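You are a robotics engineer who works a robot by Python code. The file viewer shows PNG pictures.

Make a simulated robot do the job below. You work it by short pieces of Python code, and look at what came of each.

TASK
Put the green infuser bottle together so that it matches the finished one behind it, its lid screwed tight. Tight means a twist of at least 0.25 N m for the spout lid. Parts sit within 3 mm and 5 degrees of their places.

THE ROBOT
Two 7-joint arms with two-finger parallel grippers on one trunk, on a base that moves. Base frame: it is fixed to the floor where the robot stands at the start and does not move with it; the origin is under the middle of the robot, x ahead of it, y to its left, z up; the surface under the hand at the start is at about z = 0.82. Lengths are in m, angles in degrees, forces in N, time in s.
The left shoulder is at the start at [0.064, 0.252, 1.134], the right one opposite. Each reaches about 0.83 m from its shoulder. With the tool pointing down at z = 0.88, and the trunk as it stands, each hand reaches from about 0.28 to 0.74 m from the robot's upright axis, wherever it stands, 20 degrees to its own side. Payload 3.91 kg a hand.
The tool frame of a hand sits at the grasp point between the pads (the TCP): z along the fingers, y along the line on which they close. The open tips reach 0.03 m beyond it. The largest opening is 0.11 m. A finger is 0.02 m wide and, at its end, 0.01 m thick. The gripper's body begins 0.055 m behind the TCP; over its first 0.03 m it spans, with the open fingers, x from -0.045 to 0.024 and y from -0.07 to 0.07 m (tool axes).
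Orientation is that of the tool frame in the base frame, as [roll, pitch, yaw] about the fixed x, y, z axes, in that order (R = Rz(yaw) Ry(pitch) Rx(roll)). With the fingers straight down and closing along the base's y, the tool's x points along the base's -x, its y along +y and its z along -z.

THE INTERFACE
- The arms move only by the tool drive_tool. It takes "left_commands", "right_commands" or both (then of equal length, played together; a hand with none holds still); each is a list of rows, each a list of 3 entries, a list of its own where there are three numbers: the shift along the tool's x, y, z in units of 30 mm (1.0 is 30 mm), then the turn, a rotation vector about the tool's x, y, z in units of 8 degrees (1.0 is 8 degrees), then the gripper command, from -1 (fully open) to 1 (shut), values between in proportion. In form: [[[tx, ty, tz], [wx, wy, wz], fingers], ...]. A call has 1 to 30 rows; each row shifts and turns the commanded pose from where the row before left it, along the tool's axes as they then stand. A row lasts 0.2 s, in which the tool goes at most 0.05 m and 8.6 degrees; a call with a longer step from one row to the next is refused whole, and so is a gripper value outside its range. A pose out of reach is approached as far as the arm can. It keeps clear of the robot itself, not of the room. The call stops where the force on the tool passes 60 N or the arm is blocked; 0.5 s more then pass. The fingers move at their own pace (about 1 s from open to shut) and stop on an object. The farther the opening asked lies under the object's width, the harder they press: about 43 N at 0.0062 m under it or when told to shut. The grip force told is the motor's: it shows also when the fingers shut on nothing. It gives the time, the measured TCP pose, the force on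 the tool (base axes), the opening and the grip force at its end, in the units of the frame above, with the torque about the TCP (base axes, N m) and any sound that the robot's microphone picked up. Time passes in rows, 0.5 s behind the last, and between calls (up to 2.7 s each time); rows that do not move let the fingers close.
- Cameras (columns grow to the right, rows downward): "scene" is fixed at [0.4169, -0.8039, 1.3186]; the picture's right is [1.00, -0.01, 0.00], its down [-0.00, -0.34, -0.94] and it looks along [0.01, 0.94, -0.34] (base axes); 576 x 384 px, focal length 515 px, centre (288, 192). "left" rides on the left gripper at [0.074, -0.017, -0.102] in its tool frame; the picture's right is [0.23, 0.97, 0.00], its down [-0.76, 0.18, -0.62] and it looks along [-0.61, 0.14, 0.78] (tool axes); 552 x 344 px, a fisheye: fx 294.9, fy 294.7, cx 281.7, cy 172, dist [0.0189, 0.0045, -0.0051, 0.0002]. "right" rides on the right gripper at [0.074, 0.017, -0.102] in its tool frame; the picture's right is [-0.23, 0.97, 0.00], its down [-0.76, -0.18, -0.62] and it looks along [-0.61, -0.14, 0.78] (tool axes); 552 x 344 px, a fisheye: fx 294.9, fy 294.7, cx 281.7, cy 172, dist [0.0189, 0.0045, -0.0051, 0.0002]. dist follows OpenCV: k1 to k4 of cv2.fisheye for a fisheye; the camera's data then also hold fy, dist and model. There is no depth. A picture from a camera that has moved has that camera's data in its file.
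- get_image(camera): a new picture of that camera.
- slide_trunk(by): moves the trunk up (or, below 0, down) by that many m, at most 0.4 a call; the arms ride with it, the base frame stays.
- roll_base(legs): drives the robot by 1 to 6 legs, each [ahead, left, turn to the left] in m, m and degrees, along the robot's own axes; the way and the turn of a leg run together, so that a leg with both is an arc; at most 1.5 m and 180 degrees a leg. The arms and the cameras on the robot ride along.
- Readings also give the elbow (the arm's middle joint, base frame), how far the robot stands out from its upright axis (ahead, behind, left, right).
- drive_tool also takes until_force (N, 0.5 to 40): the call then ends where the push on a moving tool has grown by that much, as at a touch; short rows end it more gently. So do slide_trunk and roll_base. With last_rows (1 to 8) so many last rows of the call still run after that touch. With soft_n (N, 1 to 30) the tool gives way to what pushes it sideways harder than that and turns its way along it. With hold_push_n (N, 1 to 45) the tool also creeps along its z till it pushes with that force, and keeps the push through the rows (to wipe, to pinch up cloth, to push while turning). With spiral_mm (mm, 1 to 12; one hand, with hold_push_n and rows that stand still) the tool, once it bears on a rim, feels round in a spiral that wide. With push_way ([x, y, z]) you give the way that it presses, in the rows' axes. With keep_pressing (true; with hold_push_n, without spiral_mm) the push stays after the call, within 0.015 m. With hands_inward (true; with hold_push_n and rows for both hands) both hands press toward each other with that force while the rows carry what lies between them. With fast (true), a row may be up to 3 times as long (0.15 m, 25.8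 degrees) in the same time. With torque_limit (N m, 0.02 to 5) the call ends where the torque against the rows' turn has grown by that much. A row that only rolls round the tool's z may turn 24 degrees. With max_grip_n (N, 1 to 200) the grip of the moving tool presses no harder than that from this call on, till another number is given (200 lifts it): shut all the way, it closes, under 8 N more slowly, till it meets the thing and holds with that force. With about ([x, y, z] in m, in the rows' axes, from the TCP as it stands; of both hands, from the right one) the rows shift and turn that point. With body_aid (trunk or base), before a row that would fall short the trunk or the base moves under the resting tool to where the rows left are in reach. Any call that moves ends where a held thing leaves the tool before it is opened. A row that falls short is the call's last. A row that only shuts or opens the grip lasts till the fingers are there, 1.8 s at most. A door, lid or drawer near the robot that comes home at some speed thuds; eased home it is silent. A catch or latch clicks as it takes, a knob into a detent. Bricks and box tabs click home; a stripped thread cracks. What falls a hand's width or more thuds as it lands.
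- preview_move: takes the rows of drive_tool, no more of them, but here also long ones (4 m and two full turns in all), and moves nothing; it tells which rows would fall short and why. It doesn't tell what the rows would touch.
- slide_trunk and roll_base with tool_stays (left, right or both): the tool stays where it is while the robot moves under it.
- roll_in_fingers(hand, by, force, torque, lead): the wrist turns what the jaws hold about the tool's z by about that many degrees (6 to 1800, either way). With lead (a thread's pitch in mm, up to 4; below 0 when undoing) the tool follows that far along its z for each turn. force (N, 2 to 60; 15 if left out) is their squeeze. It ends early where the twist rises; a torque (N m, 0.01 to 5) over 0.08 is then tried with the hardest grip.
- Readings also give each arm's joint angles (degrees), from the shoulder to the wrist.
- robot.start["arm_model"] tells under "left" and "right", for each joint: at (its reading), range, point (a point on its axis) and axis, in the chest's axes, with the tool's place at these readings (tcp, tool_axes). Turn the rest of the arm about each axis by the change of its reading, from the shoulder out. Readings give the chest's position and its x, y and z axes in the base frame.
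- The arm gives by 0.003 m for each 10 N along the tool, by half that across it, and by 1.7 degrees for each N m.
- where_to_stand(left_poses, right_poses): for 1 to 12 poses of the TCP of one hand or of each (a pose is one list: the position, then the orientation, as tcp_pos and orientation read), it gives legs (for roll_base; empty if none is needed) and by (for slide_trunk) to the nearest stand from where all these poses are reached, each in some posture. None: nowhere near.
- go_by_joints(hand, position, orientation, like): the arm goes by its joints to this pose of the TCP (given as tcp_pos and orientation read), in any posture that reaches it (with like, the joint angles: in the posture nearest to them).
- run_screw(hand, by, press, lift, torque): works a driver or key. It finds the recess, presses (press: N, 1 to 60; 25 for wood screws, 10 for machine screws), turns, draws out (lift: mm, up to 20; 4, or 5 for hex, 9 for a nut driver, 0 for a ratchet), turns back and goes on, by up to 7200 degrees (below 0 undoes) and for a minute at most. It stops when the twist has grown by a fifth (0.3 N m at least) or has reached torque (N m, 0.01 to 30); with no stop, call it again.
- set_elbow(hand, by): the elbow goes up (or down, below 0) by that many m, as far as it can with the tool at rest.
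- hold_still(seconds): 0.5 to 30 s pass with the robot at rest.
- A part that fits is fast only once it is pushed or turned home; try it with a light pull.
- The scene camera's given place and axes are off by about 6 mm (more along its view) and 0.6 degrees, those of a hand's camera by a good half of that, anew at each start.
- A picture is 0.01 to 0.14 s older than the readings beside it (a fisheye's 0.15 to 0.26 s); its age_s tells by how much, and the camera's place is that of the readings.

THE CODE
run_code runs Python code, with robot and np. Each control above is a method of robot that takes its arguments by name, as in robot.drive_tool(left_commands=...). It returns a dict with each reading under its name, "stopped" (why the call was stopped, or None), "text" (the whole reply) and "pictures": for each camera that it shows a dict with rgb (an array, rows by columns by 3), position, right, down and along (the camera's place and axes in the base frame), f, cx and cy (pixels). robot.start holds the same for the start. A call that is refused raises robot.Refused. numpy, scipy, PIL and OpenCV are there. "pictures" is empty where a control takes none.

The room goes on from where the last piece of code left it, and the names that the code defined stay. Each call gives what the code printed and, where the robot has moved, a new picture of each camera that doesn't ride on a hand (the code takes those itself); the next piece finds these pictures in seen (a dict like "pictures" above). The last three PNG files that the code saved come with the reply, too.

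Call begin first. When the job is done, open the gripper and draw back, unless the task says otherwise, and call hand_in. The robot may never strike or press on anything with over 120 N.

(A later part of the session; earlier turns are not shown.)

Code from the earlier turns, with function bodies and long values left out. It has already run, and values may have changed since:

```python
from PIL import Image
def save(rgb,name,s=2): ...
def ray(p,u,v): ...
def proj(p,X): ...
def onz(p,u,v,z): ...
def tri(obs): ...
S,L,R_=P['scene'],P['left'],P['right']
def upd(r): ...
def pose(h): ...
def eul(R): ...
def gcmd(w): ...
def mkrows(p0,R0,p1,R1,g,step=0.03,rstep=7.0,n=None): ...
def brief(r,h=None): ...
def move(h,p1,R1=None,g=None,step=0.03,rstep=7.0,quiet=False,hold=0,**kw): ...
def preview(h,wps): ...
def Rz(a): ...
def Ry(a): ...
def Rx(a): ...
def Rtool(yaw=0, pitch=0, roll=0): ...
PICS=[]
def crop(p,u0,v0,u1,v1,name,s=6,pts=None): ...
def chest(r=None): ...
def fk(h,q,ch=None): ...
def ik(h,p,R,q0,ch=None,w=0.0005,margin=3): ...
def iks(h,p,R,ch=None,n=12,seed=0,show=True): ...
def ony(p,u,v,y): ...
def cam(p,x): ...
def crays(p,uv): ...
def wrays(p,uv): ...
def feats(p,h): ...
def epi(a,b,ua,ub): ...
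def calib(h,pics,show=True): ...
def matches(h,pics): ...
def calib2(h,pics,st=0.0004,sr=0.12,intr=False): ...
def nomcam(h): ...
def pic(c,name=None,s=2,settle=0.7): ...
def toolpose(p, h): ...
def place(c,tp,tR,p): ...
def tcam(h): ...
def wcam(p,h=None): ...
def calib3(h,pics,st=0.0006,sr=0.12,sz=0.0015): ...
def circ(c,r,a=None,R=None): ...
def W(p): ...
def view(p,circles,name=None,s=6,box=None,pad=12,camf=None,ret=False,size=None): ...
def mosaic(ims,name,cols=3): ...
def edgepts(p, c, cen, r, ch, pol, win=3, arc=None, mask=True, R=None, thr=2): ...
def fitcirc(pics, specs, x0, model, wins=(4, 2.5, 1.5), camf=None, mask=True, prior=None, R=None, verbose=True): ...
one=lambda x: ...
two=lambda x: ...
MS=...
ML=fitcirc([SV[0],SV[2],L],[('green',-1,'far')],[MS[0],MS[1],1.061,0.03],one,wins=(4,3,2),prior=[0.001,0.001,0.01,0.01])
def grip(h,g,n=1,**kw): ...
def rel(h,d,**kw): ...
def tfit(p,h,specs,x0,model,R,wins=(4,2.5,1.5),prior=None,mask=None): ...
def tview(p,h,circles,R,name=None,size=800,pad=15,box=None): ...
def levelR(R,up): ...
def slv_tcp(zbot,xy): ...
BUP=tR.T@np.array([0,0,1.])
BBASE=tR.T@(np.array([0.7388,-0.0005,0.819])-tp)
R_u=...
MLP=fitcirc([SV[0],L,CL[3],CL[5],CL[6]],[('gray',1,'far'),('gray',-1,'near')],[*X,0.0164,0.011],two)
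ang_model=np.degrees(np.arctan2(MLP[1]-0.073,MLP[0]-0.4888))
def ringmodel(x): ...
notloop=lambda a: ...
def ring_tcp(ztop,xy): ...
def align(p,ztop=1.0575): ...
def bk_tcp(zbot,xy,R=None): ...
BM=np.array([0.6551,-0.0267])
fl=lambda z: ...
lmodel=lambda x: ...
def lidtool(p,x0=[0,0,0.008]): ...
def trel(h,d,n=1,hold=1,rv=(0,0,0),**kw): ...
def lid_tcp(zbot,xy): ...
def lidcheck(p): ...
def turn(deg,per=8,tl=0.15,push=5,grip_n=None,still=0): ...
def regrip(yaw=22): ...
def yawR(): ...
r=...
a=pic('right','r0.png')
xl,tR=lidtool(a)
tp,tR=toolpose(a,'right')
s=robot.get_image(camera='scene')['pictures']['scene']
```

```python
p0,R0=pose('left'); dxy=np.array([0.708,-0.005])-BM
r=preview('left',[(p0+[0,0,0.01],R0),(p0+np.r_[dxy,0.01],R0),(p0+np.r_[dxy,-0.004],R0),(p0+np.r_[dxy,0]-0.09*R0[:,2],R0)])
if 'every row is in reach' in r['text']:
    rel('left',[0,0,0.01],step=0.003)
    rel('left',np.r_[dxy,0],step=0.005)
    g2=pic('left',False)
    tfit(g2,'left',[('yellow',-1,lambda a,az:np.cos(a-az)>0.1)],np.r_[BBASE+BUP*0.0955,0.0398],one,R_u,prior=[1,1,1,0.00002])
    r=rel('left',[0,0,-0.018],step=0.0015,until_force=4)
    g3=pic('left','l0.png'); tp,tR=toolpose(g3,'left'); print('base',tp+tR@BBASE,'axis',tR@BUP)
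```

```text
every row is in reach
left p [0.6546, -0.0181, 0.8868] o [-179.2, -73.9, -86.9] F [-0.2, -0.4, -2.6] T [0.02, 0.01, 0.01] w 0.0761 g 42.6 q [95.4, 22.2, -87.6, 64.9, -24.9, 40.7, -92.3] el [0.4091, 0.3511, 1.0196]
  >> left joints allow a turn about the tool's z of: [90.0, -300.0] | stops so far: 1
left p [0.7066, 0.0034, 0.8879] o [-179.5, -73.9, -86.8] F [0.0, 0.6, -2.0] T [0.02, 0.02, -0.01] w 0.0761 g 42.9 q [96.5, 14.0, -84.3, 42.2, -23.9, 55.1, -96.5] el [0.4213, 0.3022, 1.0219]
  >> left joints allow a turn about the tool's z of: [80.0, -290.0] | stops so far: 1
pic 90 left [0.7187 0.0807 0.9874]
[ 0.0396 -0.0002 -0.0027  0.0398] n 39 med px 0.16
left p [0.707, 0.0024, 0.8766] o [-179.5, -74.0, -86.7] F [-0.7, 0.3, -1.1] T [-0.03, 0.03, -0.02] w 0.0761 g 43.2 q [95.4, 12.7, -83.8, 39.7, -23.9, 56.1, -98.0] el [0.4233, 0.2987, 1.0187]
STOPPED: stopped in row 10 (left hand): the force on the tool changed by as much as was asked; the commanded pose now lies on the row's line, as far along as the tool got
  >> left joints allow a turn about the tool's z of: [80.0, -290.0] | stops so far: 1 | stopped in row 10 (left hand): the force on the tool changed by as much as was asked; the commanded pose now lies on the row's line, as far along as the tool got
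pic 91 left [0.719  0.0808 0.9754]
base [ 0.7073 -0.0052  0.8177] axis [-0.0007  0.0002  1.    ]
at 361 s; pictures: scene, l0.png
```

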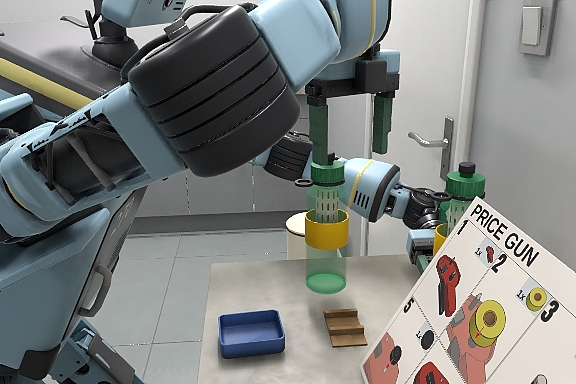

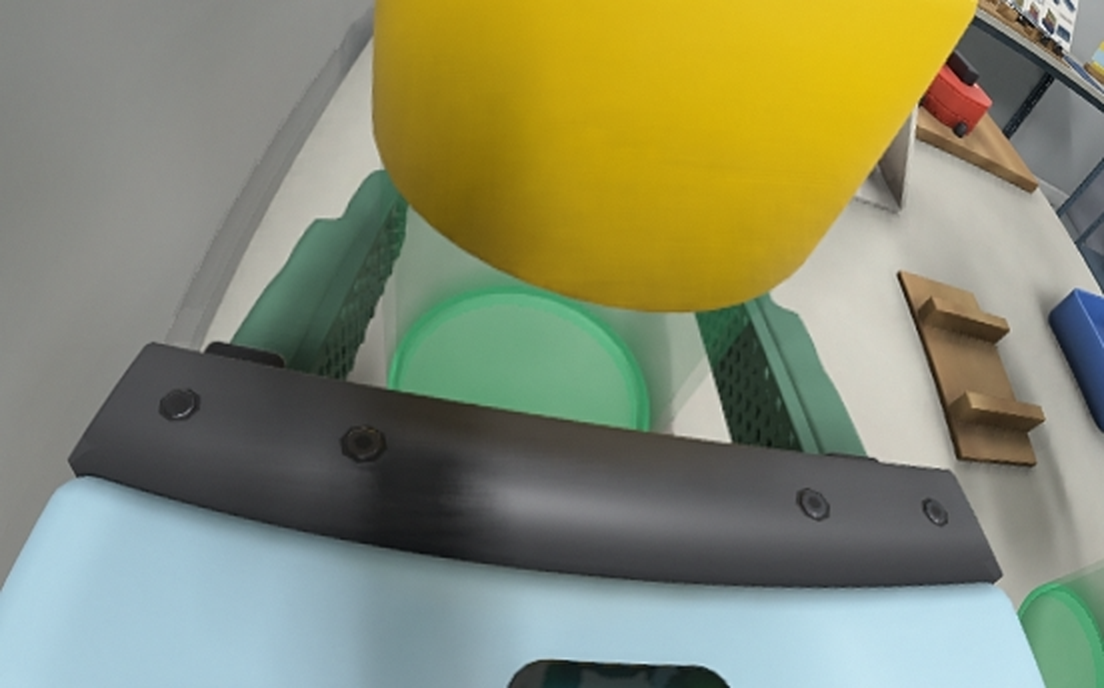

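```python
grip('left',-1,3)
p0,R0=pose('left')
move('left',p0-0.09*R0[:,2],R0,step=0.01,until_force=4)
move('left',[0.63,0.19,0.97],Rtool(-80,85,180),step=0.015)
move('left',[0.59,0.19,1.04],Rtool(-82,100,180),step=0.015)
v1=pic('left','l0.png')
move('left',[0.66,0.13,1.05],Rtool(-72,95,180),step=0.015)
v2=pic('left','l1.png')
```

```text
left p [0.7073, 0.0021, 0.877] o [-179.5, -74.0, -86.7] F [-1.0, 0.6, 0.3] T [-0.03, -0.01, 0.01] w 0.11 g 0.0 q [95.5, 12.4, -83.8, 39.0, -23.9, 56.5, -98.1] el [0.4216, 0.2915, 1.0173]
  >> left joints allow a turn about the tool's z of: [80.0, -290.0] | stops so far: 1
left p [0.7019, 0.0885, 0.8994] o [-179.5, -74.0, -86.7] F [0.5, 0.5, 0.4] T [0.02, 0.02, 0.0] w 0.11 g 0.0 q [96.3, 25.4, -82.2, 49.5, -24.6, 59.7, -96.0] el [0.4042, 0.3667, 1.0294]
  >> left joints allow a turn about the tool's z of: [80.0, -290.0] | stops so far: 1
left p [0.6298, 0.1908, 0.9729] o [-178.9, -84.9, -81.2] F [-0.2, -0.3, 0.4] T [0.02, 0.0, 0.0] w 0.11 g 0.0 q [90.2, 52.3, -74.5, 82.2, -15.2, 51.1, -96.3] el [0.3144, 0.4973, 1.0449]
  >> left joints allow a turn about the tool's z of: [100.0, -300.0] | stops so far: 1
left p [0.5908, 0.1895, 1.0409] o [-0.7, -79.9, 98.7] F [-0.3, 0.6, -0.3] T [0.0, -0.01, 0.02] w 0.11 g 0.0 q [83.4, 56.7, -65.1, 92.4, -2.4, 51.2, -102.3] el [0.2901, 0.5148, 1.0351]
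  >> left joints allow a turn about the tool's z of: [110.0, -310.0] | stops so far: 1
pic 92 left [0.5917 0.3051 1.0948]
left p [0.6593, 0.1296, 1.0496] o [-1.3, -84.7, 109.2] F [0.2, -0.1, 0.6] T [0.02, 0.0, 0.0] w 0.11 g 0.0 q [92.5, 47.0, -71.0, 87.7, -7.2, 34.5, -97.8] el [0.3421, 0.477, 1.0403]
  >> left joints allow a turn about the tool's z of: [110.0, -310.0] | stops so far: 1
pic 93 left [0.6417 0.2378 1.1123]
at 373 s; pictures: scene, l0.png, l1.png
```

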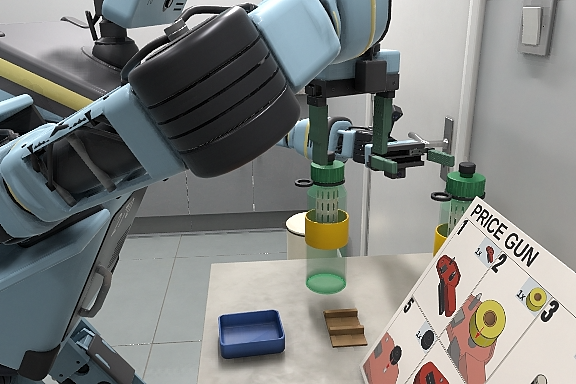

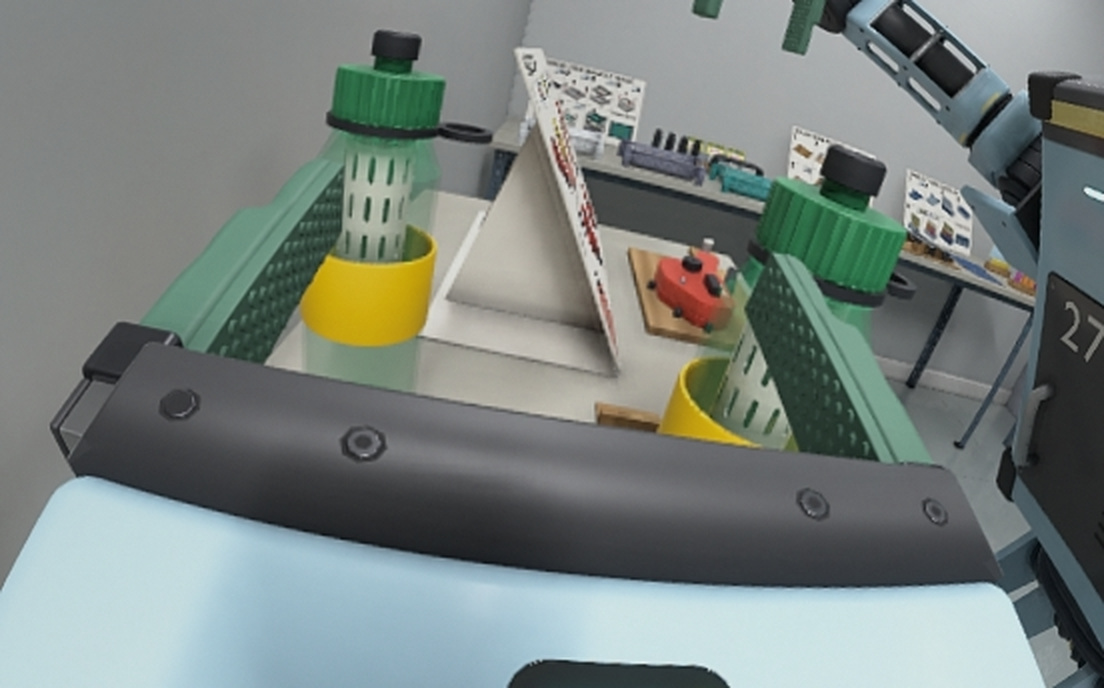

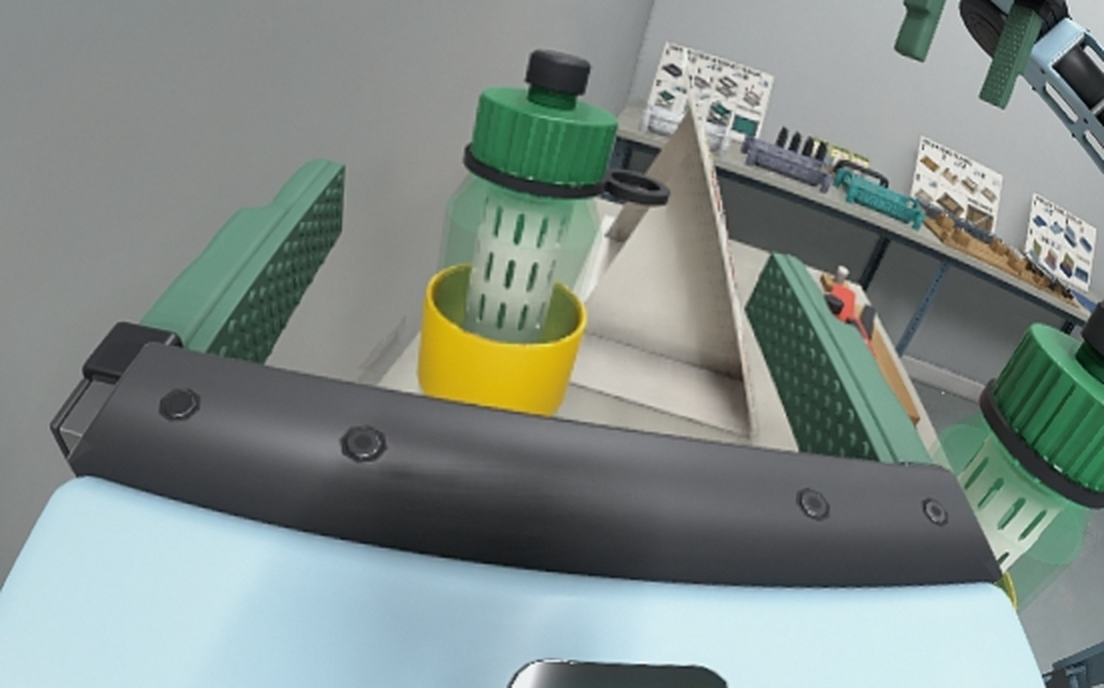

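```python
X0=[0.7073,-0.0055]
O1=fitcirc([v1,v2],[('yellow',1,lambda a,az:np.cos(a-az)>0.4),('yellow',-1,lambda a,az:np.cos(a-az)>0.1),('green',-1,lambda a,az:np.cos(a-az)<-0.1)],[*X0,0.9644,0.9144,1.0637],lambda x:[([x[0],x[1],x[2]],MS[4]),([x[0],x[1],x[3]],MS[5]),([x[0],x[1],x[4]],0.029)])
print('model: sleeve',MS[2:4],'lid',ML[2],'loop z',MLP[2],'dir',ang_model)
OL=fitcirc([v1,v2,PICS[85]][:2],[('gray',1,'far'),('gray',-1,'near')],[O1[0]-0.0428,O1[1]-0.0164,1.0355,0.0174,0.0106],two,prior=[0.003,0.003,0.003,0.0002,0.0002])
print('loop dir',np.degrees(np.arctan2(OL[1]-O1[1],OL[0]-O1[0])))
def stack(xy): return [([*xy,0.9644],0.0385),([*xy,0.9144],0.0396),([*xy,1.0637],0.0287),([*xy,1.0315],0.0318),([*xy,1.084],0.0105)]
mosaic([view(v2,stack(O1[:2]),size=800,pad=15),view(v1,stack(MS[:2]),size=800,pad=15)],'a.png')
move('left',[0.60,0.24,1.10],Rtool(-70,85,180),step=0.02,quiet=True)
move('left',[0.48,0.33,1.15],Rtool(-55,75,180),step=0.025,quiet=True)
move('right',[0.42,-0.27,1.22],Rtool(-40,0,0),g=-1,quiet=True)
r=upd(robot.hold_still(seconds=2)); brief(r)
s=robot.get_image(camera='scene')['pictures']['scene']
mosaic([np.array(Image.fromarray(q['rgb']).crop((200,140,520,384)).resize((640,488),Image.BICUBIC)) for q in (S,s)],'b.png')
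```

```text
[ 0.7076 -0.0046  0.9662  0.9169  1.0634] n 160 med px 0.11
model: sleeve [0.9644 0.9144] lid 1.063720130579017 loop z 1.0350860570296 dir -159.0111451250375
[ 0.6649 -0.0161  1.0375  0.0144  0.0142] n 157 med px 0.33
loop dir -164.92922393157497
left p [0.4802, 0.3333, 1.1493] o [179.1, -75.0, -54.2] F [-0.3, -0.2, 0.2] T [0.0, 0.0, -0.03] w 0.11 g 0.1 q [111.4, 99.1, -73.0, 123.5, -31.7, 38.3, -52.5] el [0.0879, 0.585, 1.1457]
right p [0.4196, -0.2707, 1.2215] o [180.0, 0.0, 140.0] F [-0.2, 0.4, 0.0] T [-0.01, -0.03, 0.0] w 0.11 g 0.0 q [152.1, 54.7, -81.9, 110.6, -55.2, 115.1, -74.5] el [0.2881, -0.5086, 1.2642]
  >> stops so far: 1
at 381 s; pictures: scene, a.png, b.png
```

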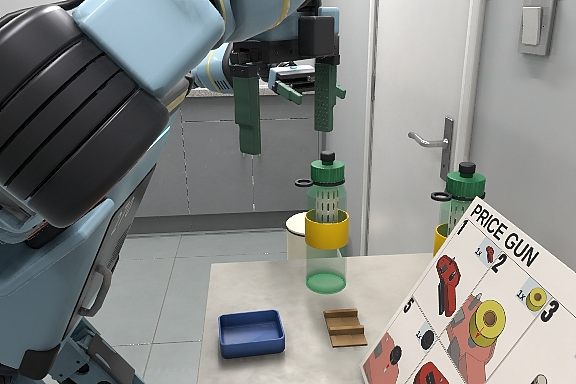

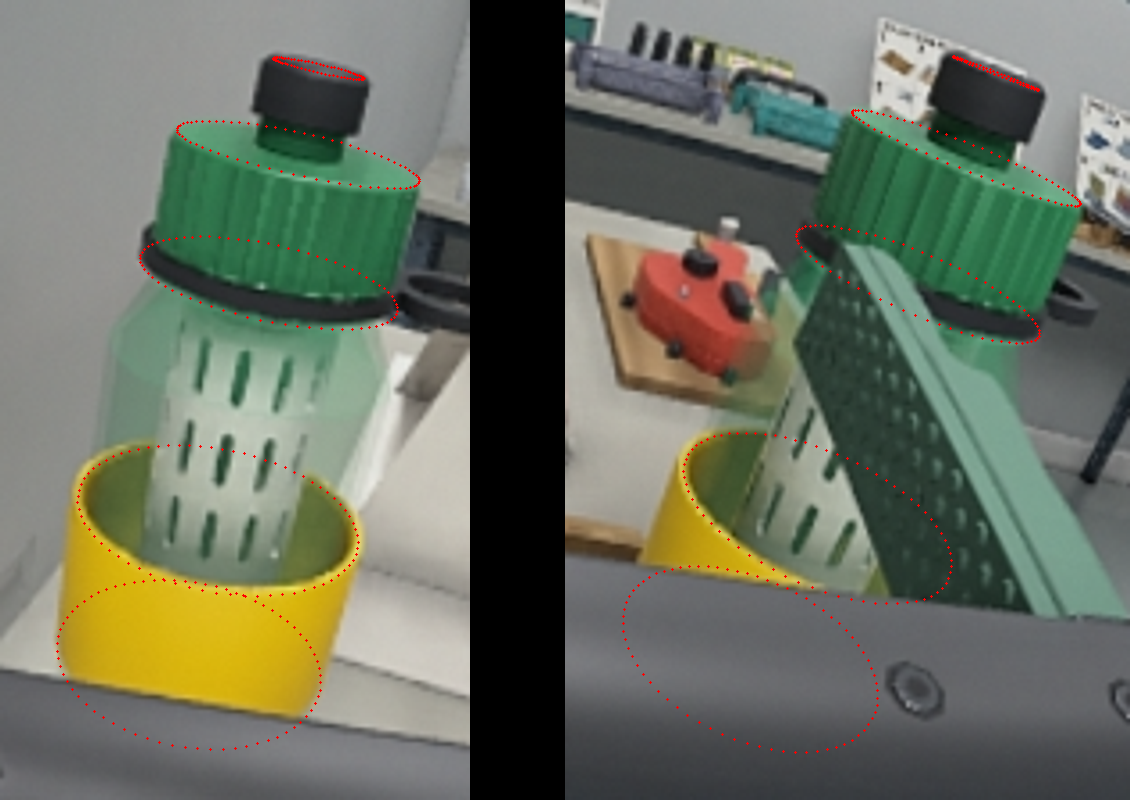

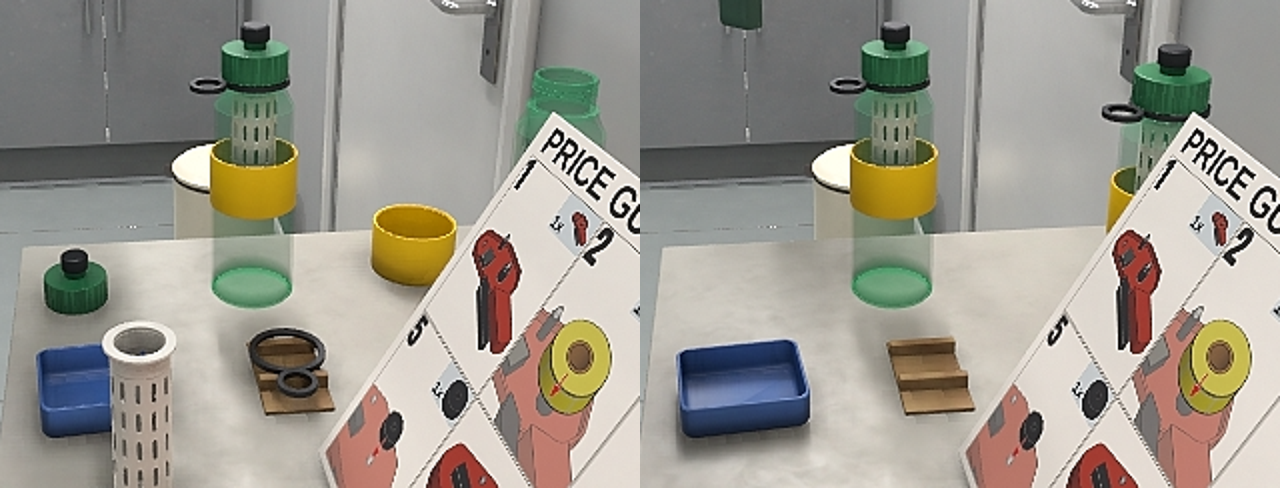

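Request:
hand_in()

```text
Handed in.
```

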